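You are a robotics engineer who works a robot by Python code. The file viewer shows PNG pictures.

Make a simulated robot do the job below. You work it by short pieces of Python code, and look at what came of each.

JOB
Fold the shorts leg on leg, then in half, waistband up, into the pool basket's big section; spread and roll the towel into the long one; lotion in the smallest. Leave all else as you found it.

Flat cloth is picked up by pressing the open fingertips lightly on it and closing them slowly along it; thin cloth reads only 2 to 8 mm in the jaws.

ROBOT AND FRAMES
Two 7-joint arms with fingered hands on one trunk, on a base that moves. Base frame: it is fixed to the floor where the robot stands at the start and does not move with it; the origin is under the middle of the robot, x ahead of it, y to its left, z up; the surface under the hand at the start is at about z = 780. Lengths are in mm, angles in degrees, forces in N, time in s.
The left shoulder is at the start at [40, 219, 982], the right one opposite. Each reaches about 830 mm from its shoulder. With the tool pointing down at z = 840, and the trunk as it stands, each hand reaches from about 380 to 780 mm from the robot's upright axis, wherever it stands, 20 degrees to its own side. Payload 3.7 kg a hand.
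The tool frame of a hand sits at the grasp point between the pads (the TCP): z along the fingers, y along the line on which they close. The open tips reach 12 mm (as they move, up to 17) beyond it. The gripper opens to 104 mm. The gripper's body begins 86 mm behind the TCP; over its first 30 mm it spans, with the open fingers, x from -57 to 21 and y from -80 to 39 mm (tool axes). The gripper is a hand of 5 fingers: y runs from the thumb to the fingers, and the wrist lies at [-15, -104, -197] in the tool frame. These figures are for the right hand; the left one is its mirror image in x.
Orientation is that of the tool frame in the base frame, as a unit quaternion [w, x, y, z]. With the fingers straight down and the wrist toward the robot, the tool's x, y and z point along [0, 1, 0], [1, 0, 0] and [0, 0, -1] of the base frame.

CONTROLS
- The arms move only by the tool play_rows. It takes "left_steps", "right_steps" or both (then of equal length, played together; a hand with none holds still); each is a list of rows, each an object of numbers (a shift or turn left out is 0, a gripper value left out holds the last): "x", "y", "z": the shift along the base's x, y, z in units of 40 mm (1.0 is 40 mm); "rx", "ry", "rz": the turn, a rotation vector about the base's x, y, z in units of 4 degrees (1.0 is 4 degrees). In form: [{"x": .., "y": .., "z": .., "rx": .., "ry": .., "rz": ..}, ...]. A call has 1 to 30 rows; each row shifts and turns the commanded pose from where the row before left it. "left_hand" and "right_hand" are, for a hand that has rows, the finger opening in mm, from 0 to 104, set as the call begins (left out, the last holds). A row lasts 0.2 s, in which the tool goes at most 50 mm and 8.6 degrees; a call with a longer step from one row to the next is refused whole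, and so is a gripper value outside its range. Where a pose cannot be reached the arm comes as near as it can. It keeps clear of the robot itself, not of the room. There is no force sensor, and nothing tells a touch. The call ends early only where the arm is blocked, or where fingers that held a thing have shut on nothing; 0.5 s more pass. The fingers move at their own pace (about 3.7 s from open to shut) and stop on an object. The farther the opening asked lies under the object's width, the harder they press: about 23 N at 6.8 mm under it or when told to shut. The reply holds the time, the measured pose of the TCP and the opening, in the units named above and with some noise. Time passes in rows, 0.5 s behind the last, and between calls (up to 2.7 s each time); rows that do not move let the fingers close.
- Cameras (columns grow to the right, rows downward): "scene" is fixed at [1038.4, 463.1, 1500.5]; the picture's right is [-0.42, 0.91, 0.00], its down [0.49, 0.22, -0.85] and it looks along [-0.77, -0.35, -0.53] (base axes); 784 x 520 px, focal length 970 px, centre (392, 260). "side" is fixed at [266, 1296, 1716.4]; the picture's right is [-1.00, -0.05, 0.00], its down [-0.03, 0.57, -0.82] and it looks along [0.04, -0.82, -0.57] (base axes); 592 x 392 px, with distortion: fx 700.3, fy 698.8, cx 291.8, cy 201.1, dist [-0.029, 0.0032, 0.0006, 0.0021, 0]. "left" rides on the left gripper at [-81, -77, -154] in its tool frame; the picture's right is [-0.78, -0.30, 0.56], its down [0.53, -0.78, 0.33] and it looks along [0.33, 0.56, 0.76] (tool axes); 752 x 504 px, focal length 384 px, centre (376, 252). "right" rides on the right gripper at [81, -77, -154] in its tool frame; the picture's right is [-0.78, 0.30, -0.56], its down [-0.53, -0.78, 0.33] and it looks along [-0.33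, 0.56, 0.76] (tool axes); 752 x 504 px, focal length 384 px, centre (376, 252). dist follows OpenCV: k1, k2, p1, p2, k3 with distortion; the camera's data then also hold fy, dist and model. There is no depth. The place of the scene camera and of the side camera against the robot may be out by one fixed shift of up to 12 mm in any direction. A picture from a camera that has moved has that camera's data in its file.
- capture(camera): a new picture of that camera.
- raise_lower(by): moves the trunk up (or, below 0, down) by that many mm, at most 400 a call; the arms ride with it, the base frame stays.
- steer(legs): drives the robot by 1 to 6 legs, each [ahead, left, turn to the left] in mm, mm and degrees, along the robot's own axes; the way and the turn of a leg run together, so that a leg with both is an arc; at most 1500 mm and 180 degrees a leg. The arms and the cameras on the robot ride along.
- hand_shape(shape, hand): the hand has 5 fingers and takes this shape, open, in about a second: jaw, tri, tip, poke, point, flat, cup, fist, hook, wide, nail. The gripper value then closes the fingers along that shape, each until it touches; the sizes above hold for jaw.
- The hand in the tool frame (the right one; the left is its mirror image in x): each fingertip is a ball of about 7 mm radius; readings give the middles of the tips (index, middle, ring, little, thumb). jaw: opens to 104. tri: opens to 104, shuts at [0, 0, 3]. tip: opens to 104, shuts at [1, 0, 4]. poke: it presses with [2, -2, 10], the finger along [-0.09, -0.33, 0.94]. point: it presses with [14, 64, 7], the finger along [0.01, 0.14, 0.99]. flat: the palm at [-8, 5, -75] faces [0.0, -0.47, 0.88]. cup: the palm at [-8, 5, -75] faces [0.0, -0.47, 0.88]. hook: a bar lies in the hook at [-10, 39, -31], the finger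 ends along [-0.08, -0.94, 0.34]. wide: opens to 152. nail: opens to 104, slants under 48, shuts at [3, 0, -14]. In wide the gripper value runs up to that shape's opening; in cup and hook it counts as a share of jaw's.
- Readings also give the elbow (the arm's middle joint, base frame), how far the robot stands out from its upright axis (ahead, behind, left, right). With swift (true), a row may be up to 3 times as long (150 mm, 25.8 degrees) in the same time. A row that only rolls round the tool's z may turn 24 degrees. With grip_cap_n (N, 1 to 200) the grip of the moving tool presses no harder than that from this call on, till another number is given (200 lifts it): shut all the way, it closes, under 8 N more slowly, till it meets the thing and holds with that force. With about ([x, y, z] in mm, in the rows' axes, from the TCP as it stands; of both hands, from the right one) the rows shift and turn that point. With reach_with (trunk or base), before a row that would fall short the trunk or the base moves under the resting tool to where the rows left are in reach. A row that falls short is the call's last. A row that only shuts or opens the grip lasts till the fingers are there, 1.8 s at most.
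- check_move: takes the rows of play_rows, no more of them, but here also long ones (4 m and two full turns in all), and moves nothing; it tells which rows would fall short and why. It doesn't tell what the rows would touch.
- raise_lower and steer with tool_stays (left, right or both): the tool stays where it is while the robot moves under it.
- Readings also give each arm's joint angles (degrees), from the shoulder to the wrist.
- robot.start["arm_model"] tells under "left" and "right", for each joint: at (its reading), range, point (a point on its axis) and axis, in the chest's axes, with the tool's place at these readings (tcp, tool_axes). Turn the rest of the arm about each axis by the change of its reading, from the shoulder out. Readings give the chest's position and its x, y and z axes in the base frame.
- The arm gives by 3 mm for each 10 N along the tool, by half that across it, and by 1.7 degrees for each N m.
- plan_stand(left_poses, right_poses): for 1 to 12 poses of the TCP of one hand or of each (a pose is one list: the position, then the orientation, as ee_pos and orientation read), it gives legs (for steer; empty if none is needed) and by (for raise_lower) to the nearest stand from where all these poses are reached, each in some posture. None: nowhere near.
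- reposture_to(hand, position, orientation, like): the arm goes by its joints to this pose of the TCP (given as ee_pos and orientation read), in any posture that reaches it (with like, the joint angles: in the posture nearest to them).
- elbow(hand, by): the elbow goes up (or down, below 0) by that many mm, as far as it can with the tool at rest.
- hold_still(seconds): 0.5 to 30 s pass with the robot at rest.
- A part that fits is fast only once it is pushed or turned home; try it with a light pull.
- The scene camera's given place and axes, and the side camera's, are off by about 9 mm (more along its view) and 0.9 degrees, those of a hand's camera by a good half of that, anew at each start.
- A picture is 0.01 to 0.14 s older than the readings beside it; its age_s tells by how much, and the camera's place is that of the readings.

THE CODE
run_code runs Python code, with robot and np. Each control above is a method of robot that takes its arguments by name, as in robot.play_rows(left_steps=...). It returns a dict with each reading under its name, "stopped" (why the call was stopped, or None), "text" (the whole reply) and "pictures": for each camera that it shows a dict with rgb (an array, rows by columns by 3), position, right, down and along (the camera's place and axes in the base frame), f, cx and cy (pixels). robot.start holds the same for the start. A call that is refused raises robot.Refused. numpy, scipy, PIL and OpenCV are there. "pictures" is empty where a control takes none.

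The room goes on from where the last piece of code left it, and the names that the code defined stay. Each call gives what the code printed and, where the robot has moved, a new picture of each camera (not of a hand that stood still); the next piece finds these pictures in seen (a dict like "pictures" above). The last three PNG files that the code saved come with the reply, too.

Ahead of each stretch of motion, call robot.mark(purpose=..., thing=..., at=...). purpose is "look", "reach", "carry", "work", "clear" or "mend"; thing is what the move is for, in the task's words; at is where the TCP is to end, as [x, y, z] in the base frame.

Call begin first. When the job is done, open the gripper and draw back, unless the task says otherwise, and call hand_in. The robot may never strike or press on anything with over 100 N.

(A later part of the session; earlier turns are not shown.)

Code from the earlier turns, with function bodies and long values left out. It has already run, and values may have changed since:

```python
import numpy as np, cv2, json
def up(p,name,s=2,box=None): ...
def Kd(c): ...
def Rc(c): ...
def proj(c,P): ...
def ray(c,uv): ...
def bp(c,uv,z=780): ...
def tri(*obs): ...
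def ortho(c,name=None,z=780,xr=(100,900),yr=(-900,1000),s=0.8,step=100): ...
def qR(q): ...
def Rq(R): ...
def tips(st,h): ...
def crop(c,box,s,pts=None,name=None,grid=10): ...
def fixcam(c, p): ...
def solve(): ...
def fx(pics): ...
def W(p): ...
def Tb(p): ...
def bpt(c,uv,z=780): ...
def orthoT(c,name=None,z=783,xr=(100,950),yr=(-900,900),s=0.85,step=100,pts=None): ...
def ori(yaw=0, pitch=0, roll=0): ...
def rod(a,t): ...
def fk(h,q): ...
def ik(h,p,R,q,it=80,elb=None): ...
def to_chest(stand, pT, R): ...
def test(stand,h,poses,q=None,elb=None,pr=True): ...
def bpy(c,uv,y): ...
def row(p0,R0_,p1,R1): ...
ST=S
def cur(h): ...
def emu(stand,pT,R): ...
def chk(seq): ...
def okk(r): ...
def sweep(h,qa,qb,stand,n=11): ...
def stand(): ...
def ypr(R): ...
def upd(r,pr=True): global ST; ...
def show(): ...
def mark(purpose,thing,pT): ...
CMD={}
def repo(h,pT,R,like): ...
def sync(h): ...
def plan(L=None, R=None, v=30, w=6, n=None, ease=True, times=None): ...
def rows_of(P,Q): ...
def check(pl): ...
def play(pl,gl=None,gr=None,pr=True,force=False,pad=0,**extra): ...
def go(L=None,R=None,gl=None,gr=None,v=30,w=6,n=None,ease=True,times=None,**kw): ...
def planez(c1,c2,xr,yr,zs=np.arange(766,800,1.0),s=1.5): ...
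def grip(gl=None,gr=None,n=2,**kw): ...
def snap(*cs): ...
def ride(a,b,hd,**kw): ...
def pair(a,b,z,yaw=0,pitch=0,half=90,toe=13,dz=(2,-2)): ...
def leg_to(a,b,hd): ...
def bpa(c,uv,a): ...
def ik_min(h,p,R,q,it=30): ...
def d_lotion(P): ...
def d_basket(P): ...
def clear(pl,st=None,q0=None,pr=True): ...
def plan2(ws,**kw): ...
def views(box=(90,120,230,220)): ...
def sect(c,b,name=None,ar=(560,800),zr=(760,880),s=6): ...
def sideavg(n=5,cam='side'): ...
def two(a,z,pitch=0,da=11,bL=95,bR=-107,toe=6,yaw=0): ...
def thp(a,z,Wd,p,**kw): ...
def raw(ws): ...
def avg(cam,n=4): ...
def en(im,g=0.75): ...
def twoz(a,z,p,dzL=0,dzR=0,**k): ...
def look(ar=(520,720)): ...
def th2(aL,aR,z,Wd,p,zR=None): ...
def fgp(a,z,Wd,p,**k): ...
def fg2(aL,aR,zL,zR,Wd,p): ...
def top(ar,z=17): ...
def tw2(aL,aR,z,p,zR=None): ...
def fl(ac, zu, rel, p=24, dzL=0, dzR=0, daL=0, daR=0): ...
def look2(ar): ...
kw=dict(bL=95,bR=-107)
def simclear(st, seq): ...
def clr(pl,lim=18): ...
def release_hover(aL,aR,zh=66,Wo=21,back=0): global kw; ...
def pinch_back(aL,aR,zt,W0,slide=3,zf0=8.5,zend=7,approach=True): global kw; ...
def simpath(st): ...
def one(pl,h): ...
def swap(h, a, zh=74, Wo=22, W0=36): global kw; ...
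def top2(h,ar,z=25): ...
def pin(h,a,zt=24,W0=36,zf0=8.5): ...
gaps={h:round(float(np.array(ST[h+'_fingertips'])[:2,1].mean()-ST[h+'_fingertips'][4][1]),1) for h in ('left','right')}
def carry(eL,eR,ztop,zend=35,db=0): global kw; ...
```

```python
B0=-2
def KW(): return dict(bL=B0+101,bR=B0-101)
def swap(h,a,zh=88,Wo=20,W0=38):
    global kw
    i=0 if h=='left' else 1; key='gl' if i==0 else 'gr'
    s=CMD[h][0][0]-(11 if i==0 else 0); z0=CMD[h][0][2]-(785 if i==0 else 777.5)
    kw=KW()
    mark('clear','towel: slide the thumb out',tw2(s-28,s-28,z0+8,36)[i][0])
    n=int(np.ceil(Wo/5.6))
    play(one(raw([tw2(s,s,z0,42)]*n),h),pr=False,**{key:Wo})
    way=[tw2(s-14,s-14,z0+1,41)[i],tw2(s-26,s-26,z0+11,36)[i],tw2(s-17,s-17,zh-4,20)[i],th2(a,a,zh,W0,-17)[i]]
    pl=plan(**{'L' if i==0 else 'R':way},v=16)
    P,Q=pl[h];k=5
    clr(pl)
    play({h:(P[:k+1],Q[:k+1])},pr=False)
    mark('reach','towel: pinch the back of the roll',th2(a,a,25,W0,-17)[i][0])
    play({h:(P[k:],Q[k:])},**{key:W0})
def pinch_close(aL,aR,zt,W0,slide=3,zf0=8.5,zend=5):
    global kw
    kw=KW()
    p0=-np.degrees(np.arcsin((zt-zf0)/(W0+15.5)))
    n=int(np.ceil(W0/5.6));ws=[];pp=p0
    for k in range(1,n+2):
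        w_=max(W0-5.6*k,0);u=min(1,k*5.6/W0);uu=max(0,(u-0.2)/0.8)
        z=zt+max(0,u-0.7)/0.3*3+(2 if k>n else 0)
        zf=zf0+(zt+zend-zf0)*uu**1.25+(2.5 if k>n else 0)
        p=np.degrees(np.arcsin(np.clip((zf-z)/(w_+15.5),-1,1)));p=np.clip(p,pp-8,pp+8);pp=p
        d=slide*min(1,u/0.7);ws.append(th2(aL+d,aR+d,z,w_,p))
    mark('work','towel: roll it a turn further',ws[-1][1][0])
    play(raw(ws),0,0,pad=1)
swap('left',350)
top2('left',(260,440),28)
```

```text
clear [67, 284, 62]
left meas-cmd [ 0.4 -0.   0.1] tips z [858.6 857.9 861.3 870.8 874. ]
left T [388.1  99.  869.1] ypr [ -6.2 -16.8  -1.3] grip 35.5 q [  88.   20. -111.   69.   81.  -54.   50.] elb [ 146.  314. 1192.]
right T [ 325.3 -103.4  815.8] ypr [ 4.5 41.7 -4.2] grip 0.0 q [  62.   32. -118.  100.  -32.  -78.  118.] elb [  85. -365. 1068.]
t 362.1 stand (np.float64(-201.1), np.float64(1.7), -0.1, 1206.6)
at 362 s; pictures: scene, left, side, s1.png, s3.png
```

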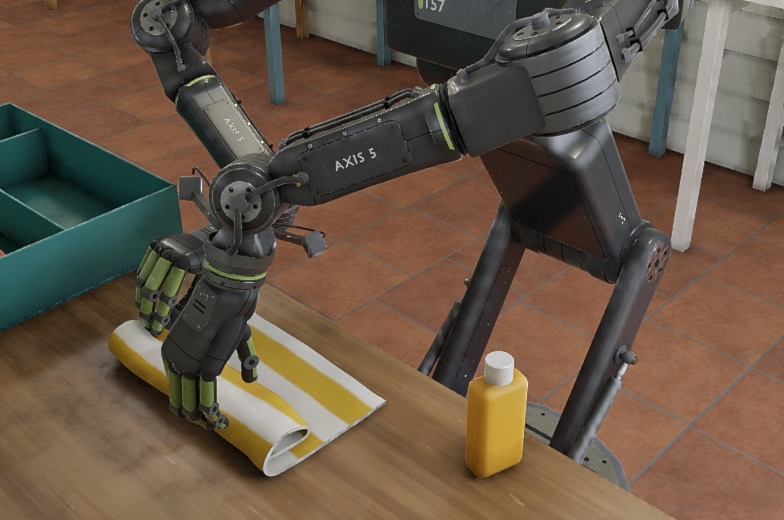

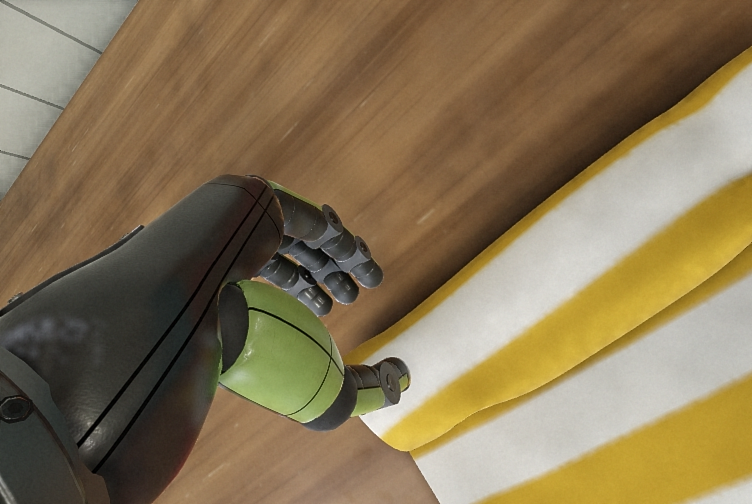

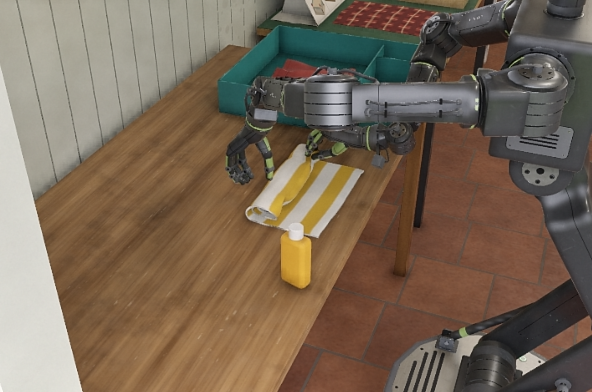

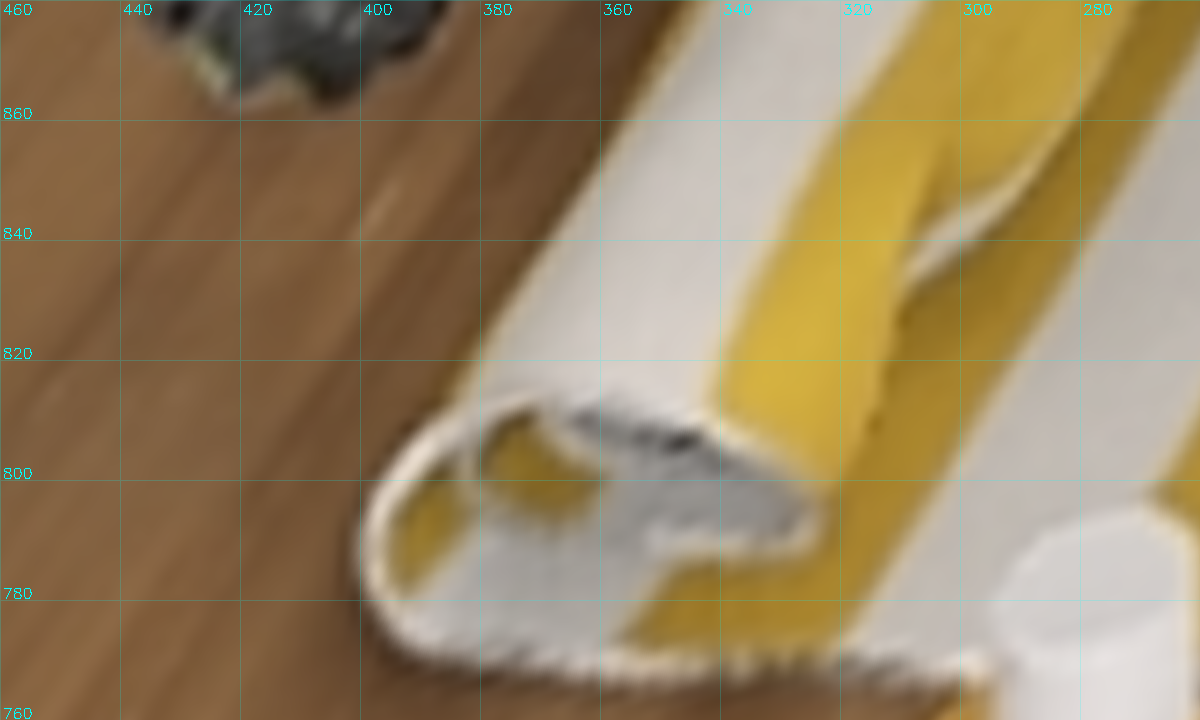

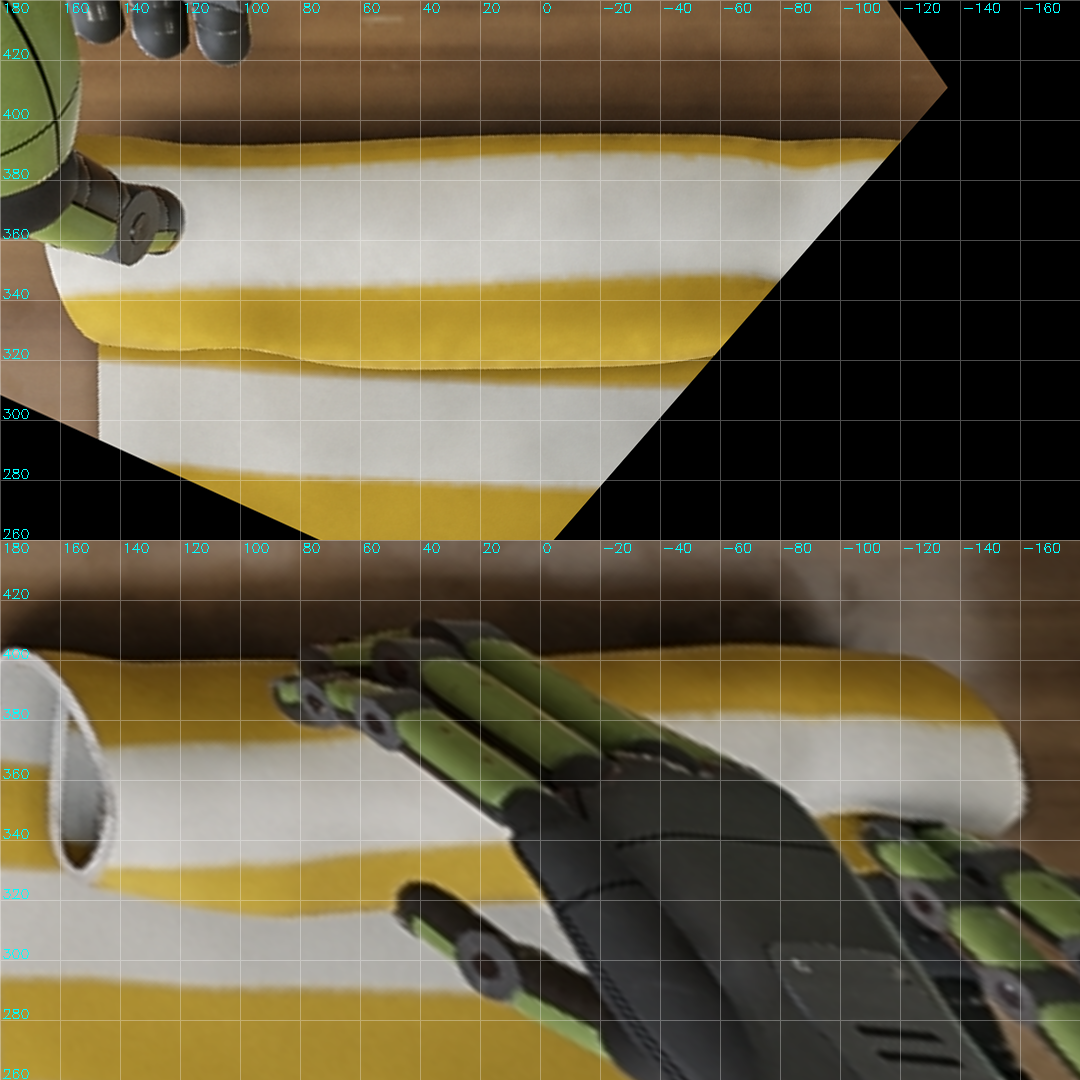

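```python
import inspect
show()
print(B0,kw)
```

```text
left T [388.1  99.  869.1] ypr [ -6.2 -16.8  -1.3] grip 35.5 q [  88.   20. -111.   69.   81.  -54.   50.] elb [ 146.  314. 1192.]
right T [ 325.3 -103.4  815.8] ypr [ 4.5 41.7 -4.2] grip 0.0 q [  62.   32. -118.  100.  -32.  -78.  118.] elb [  85. -365. 1068.]
t 362.1 stand (np.float64(-201.1), np.float64(1.7), -0.1, 1206.6)
-2 {'bL': 99, 'bR': -103}
at 362 s; pictures: none, as the robot has not moved
```

```python
c,cl,cr=look((230,430))
top2('left',(260,440),28)
```

```text
at 362 s; pictures: s2.png, s1.png, s3.png
```

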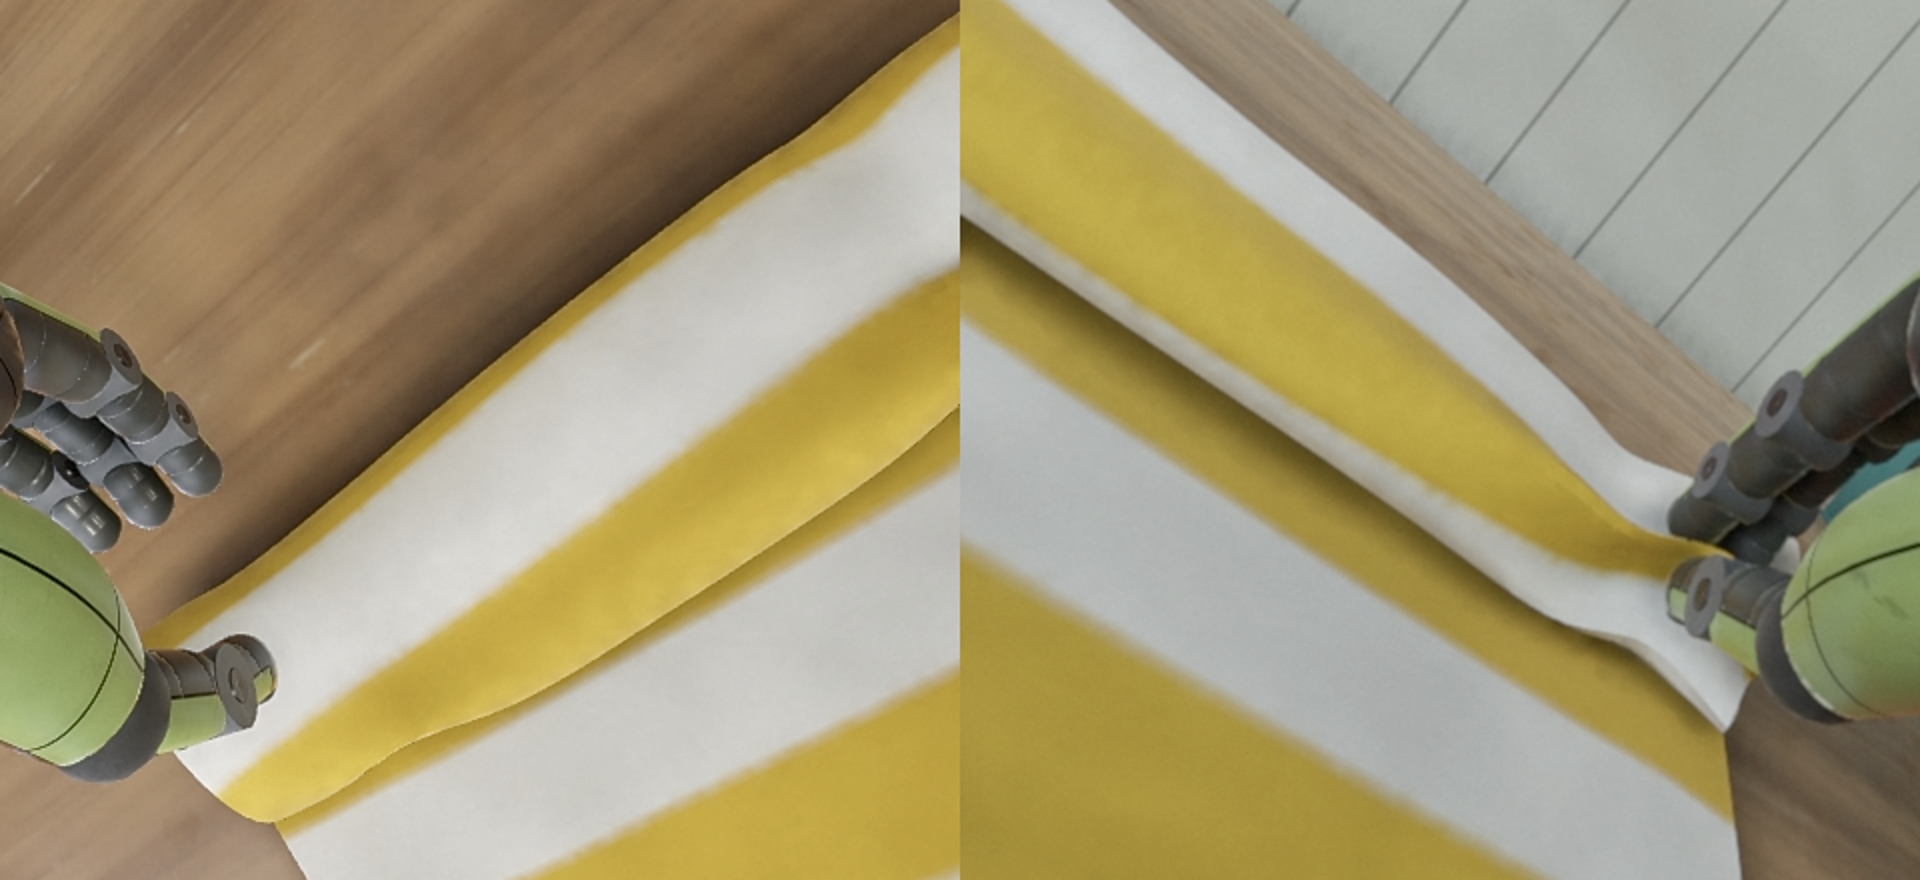

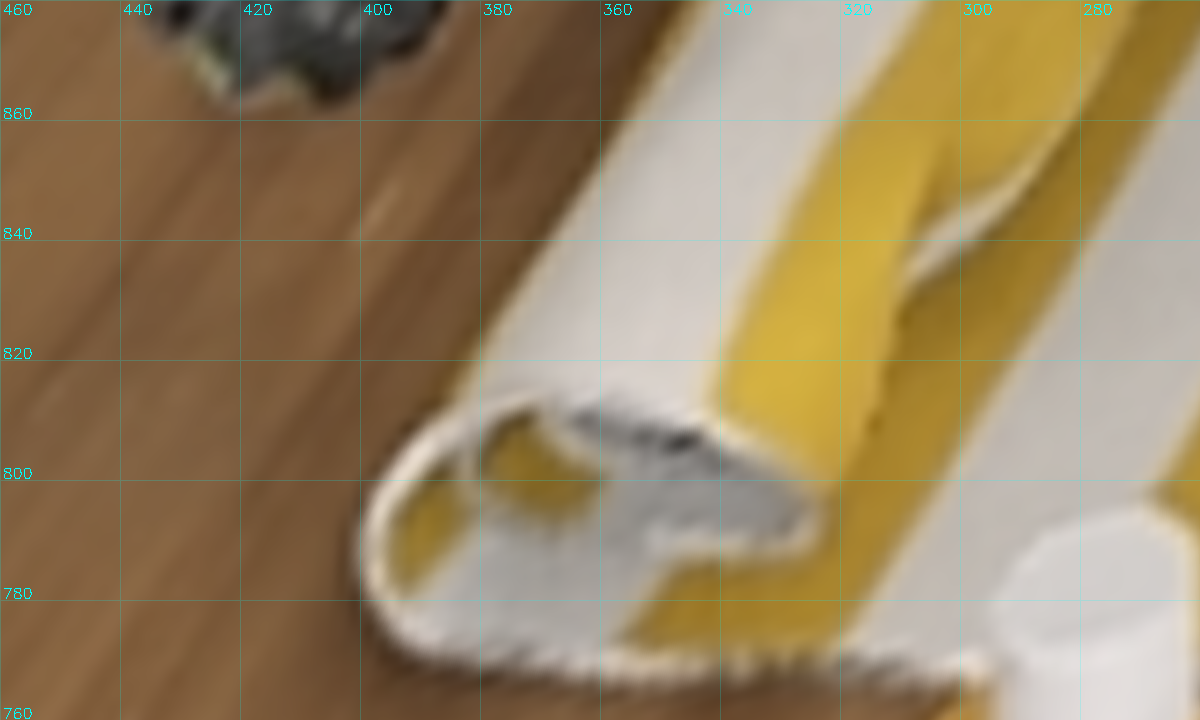

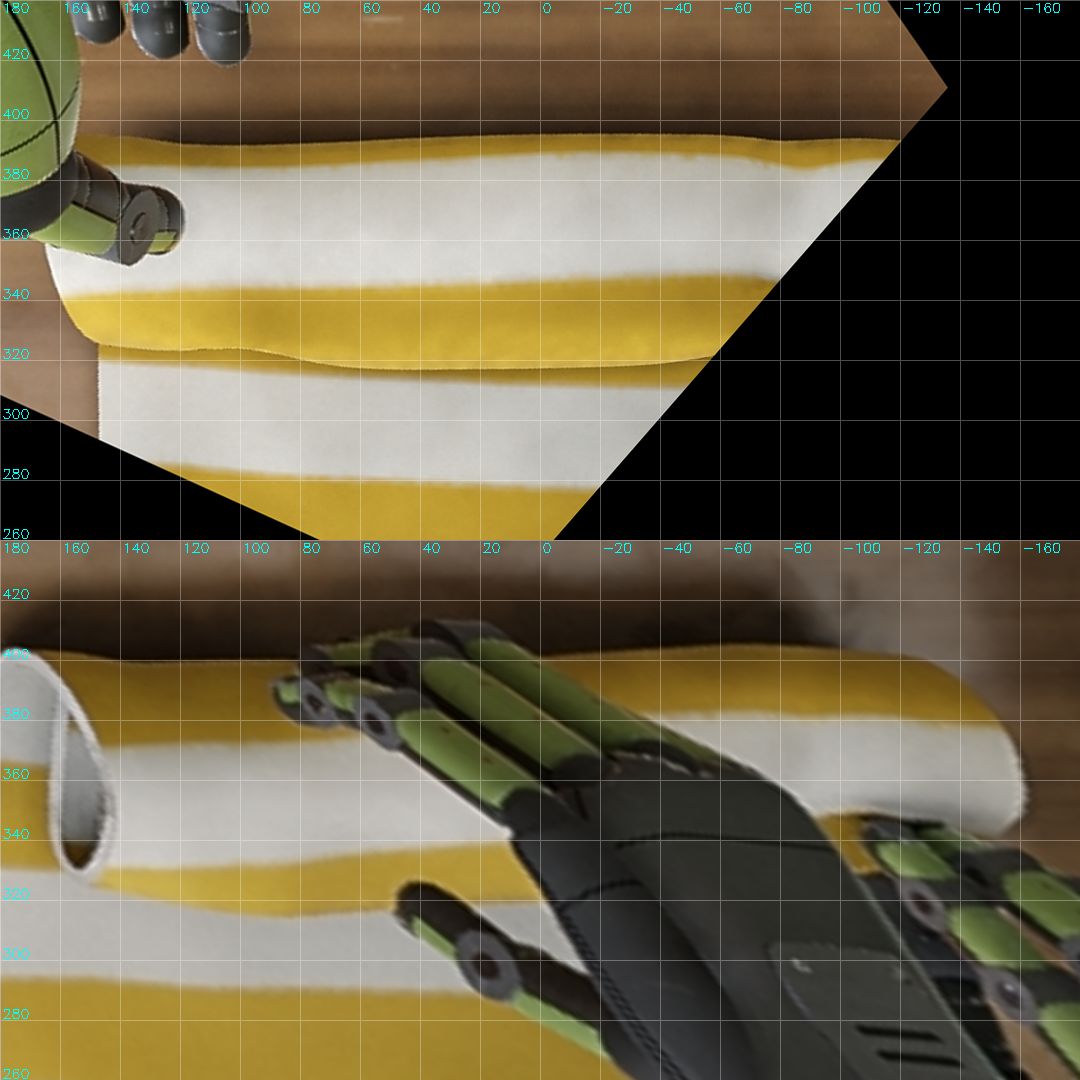

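```python
kw=KW()
pin('left',348,zt=25,W0=38)
swap('right',355)
top2('right',(260,440),28)
```

```text
clear [284, 73, 55]
right meas-cmd [ 0.3 -0.   0.4] tips z [850.4 850.1 853.1 864.  867.3]
left T [386.6  99.3 808.1] ypr [ -6.  -18.2  -1.8] grip 37.4 q [  82.   17. -112.   61.   81.  -49.   47.] elb [ 146.  297. 1155.]
right T [ 382.1 -103.   861.9] ypr [  5.8 -17.1   1.7] grip 36.6 q [  86.   23. -108.   71.   78.  -55.   50.] elb [ 140. -321. 1180.]
t 370.0 stand (np.float64(-201.1), np.float64(1.7), -0.1, 1207.8)
at 370 s; pictures: scene, right, left, side, s1.png, s3.png
```

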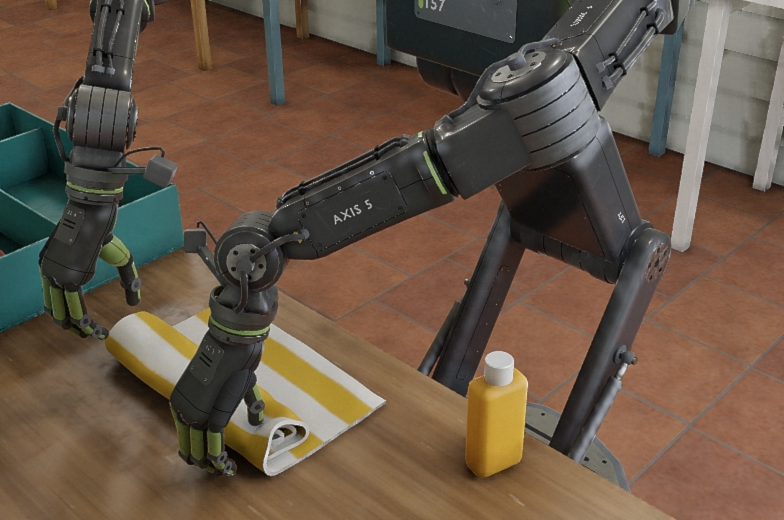

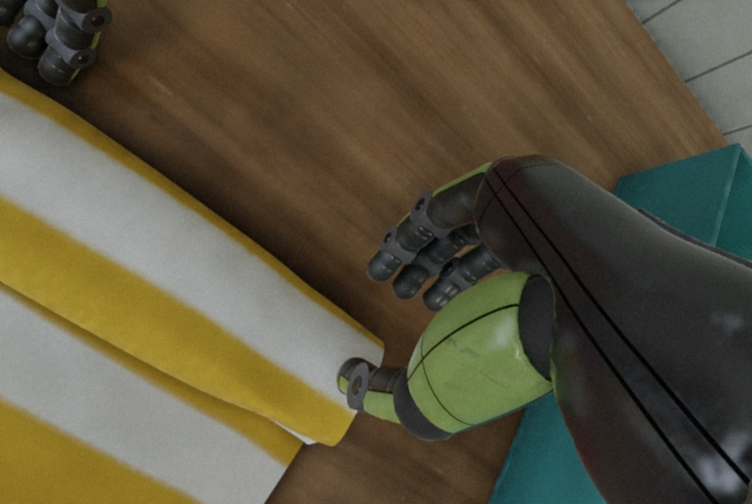

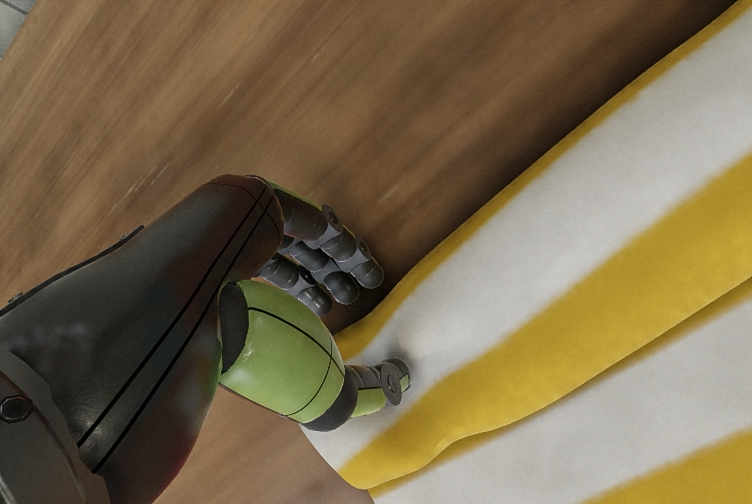

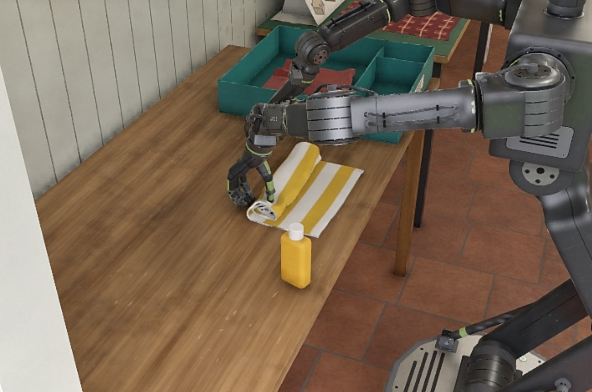

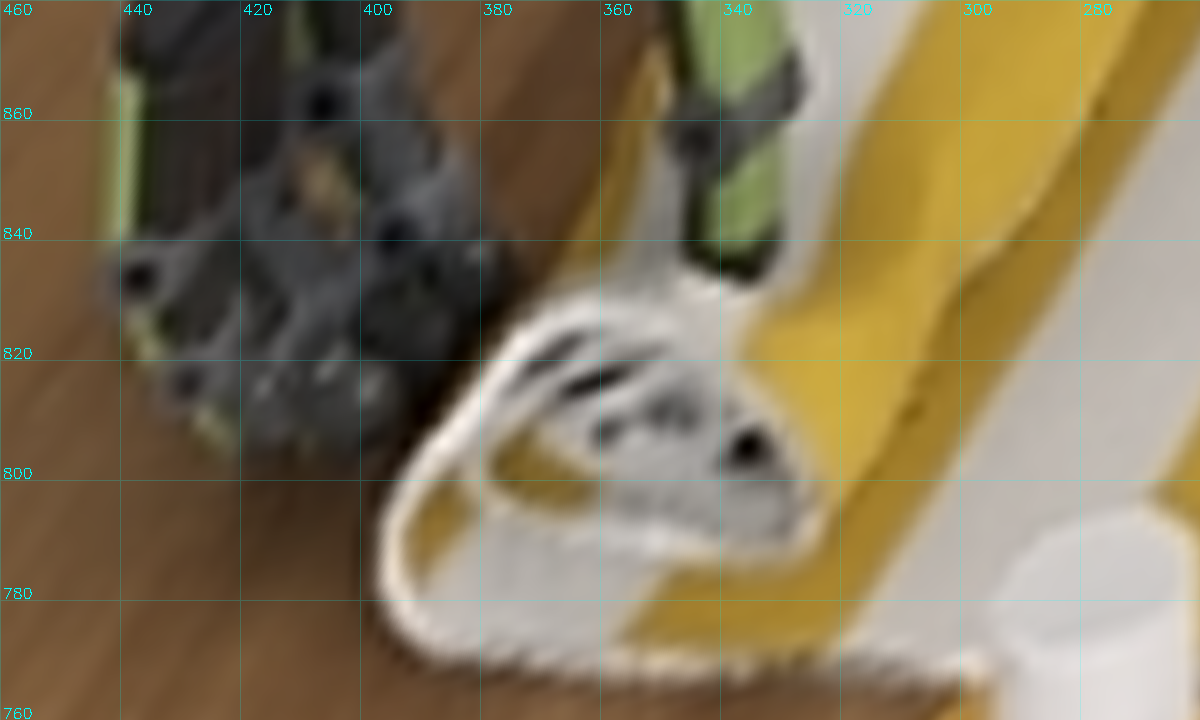

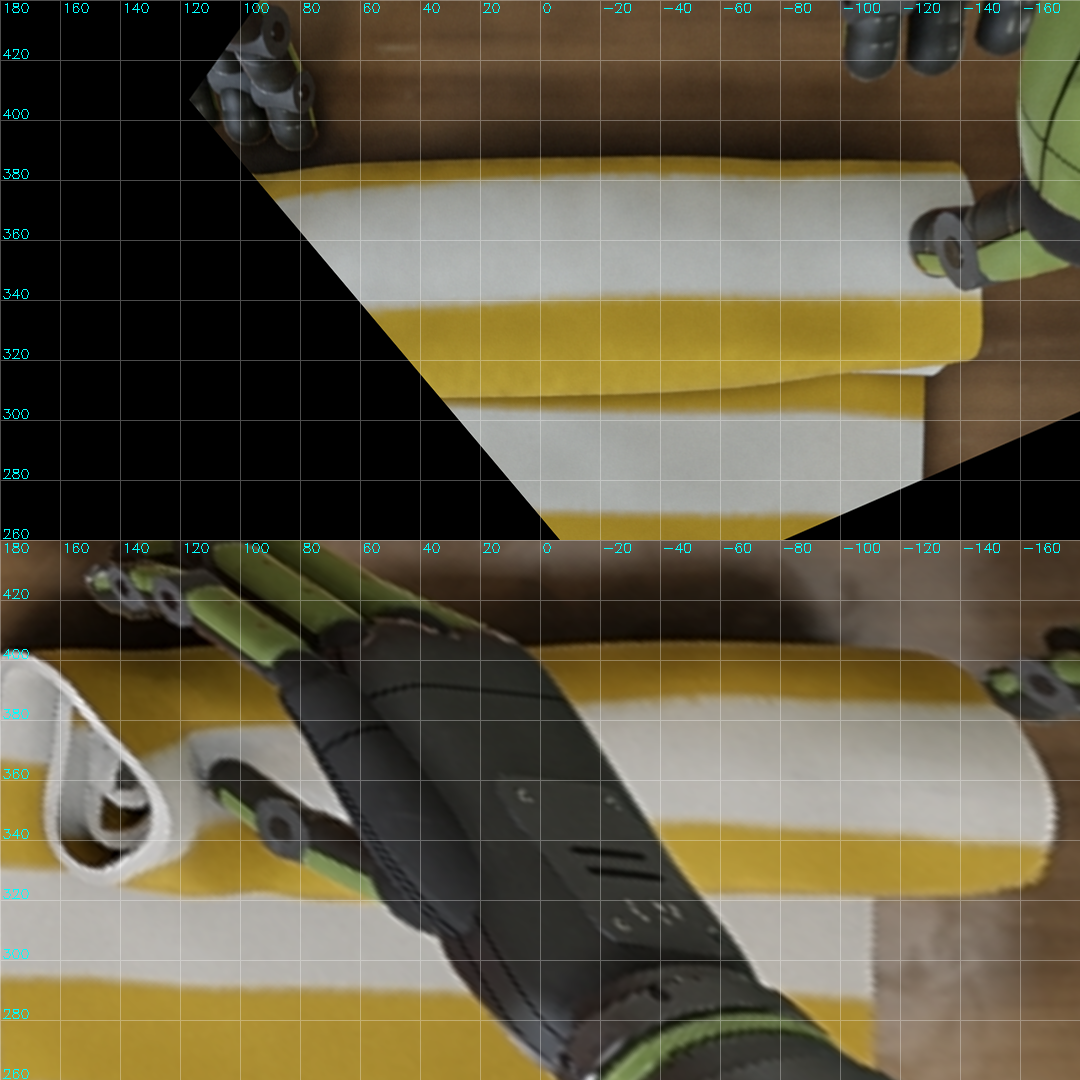

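```python
pin('right',353,zt=25,W0=38)
pinch_close(348,353,25,38,slide=2)
c,cl,cr=look((230,430))
```

```text
left meas-cmd [-0.9 -0.9  1.9] tips z [817.7 818.7 821.  834.8 816.3]
right meas-cmd [-0.9  1.4  1.6] tips z [811.4 810.3 814.8 826.6 808.2]
left T [367.1  98.1 822.1] ypr [-6.   9.2  1. ] grip 0.0 q [  81.   27. -117.   92.   23.  -52.   97.] elb [ 126.  352. 1153.]
right T [ 361.1 -101.6  814.3] ypr [ 6.2  9.2 -0.8] grip 4.1 q [  77.   30. -113.   93.   21.  -52.   94.] elb [ 117. -360. 1137.]
t 374.3 stand (np.float64(-201.1), np.float64(1.7), -0.1, 1208.0)
at 374 s; pictures: scene, right, left, side, s1.png, s2.png
```

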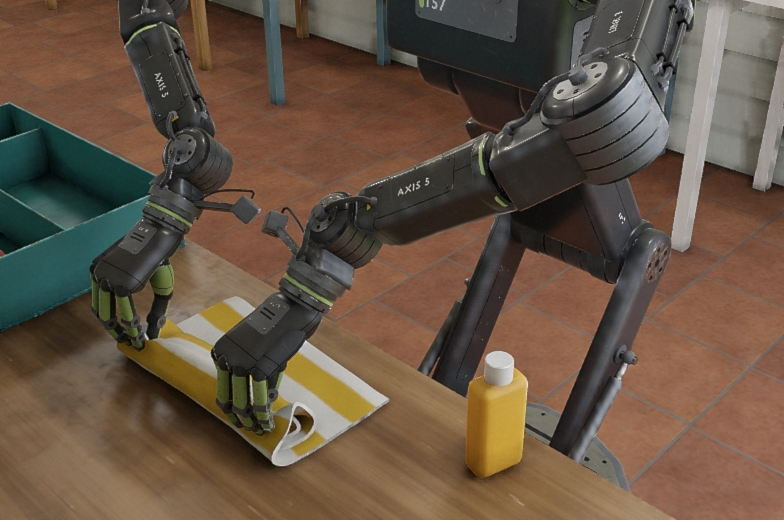

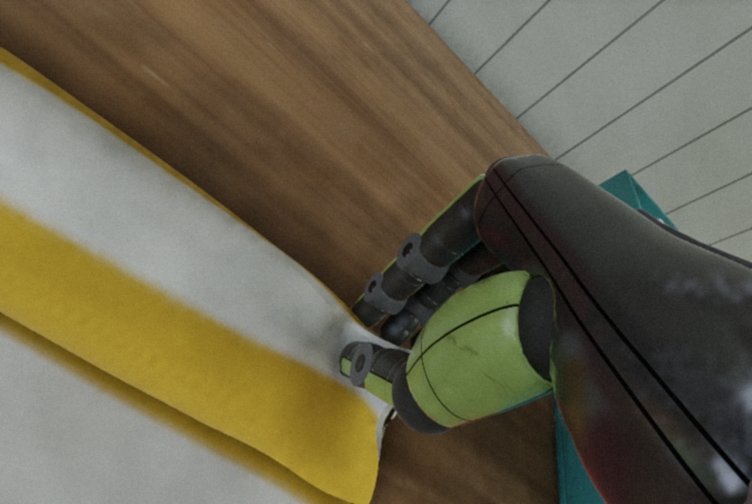

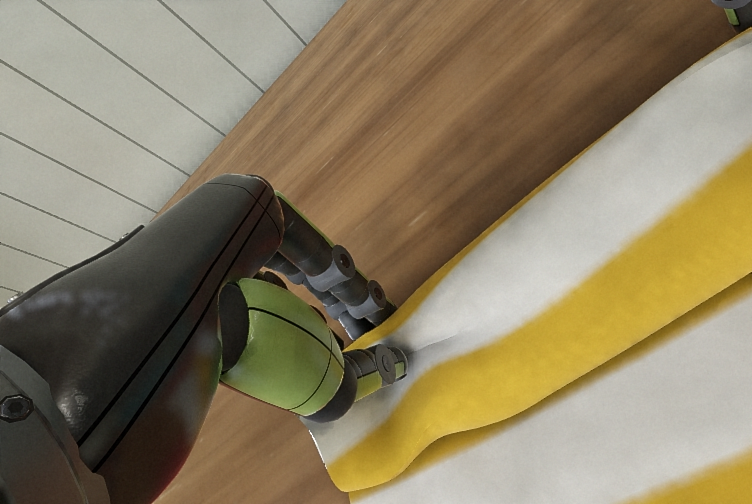

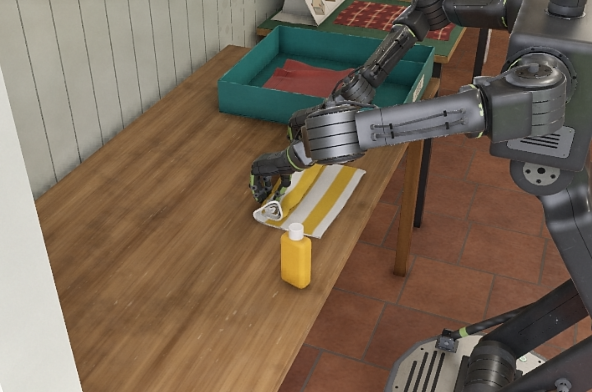

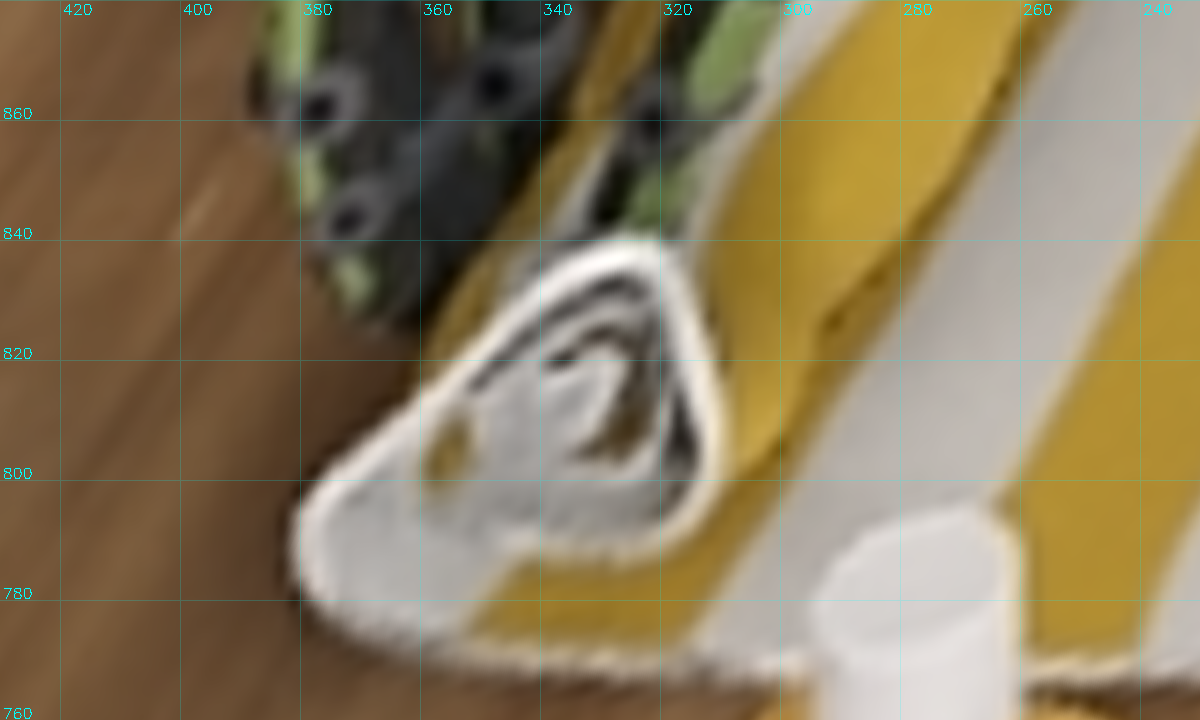

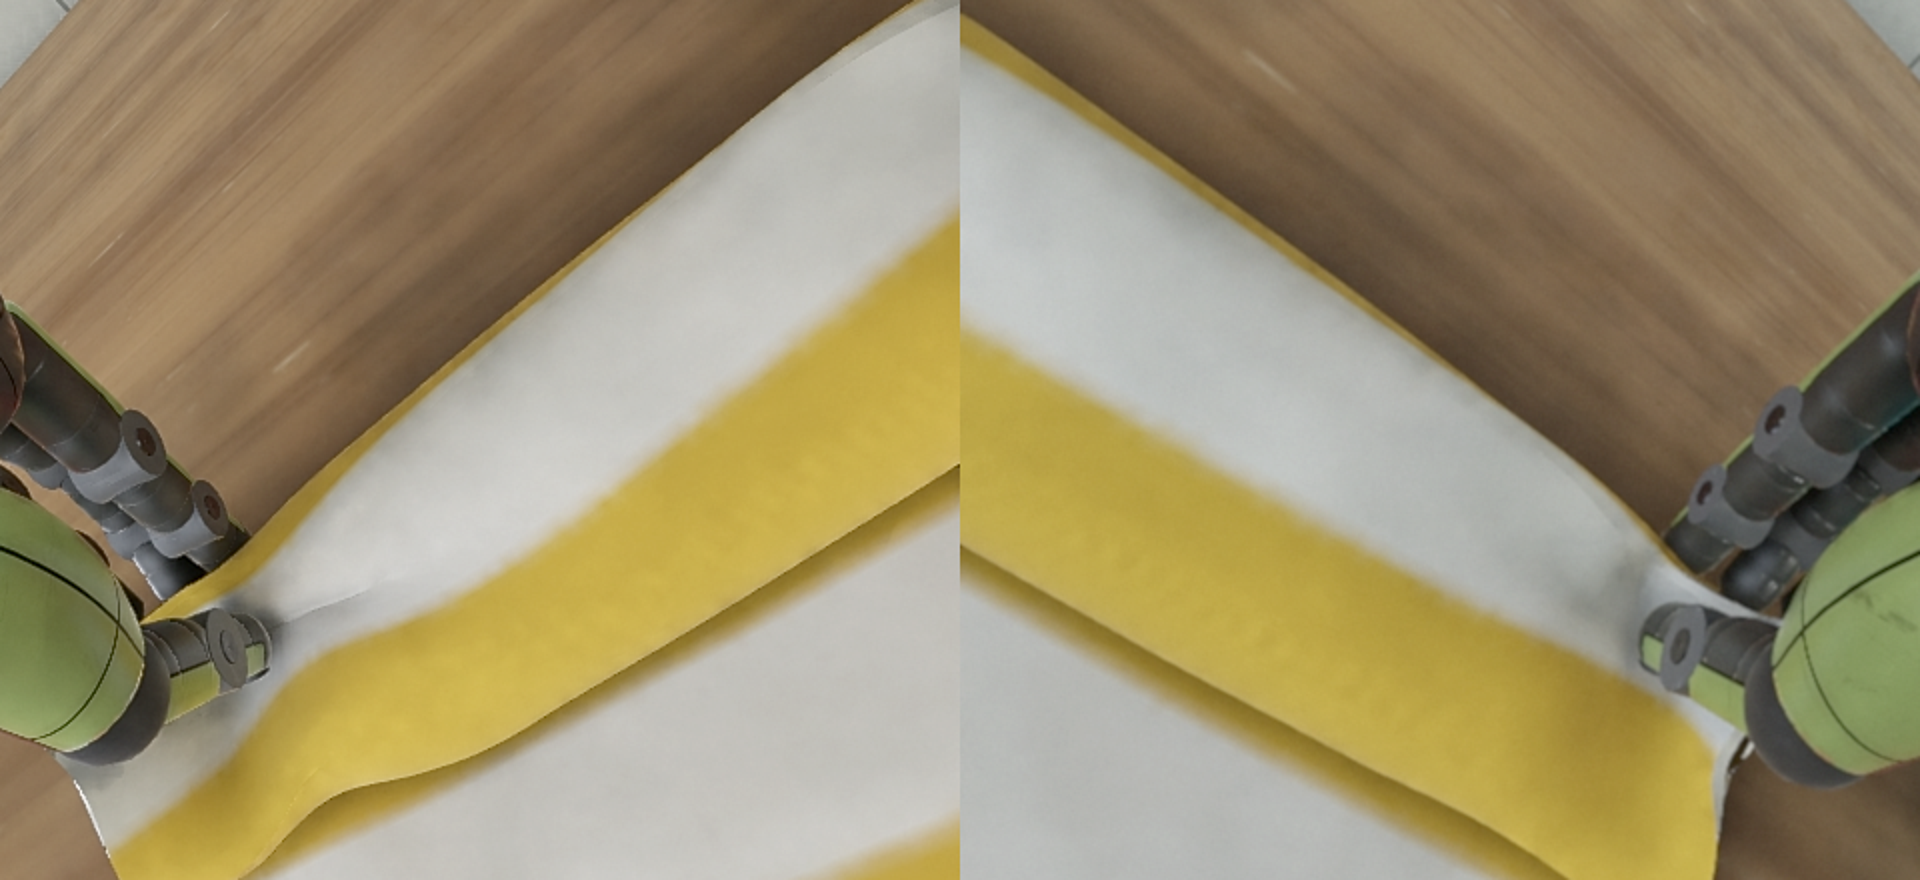

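```python
carry(258,258,61,38,db=3); B0+=3
c,cl,cr=look((170,370))
```

```text
clear [89, 290, 62, 281, 97, 55]
left meas-cmd [-0.8 -0.4  0.9] tips z [821.  821.6 824.6 836.8 809.1]
right meas-cmd [0.2 0.3 1. ] tips z [814.6 814.4 818.5 828.9 802.8]
left T [268.2 102.6 823.9] ypr [-4.2 41.9  4. ] grip 0.0 q [  61.   31. -122.  109.  -33.  -89.  116.] elb [  81.  374. 1062.]
right T [ 258.2 -100.7  816.5] ypr [ 4.7 41.7 -3.8] grip 0.0 q [  57.   34. -120.  110.  -37.  -88.  115.] elb [  68. -376. 1052.]
t 378.3 stand (np.float64(-201.0), np.float64(1.7), -0.1, 1207.3)
at 378 s; pictures: scene, right, left, side, s1.png, s2.png
```

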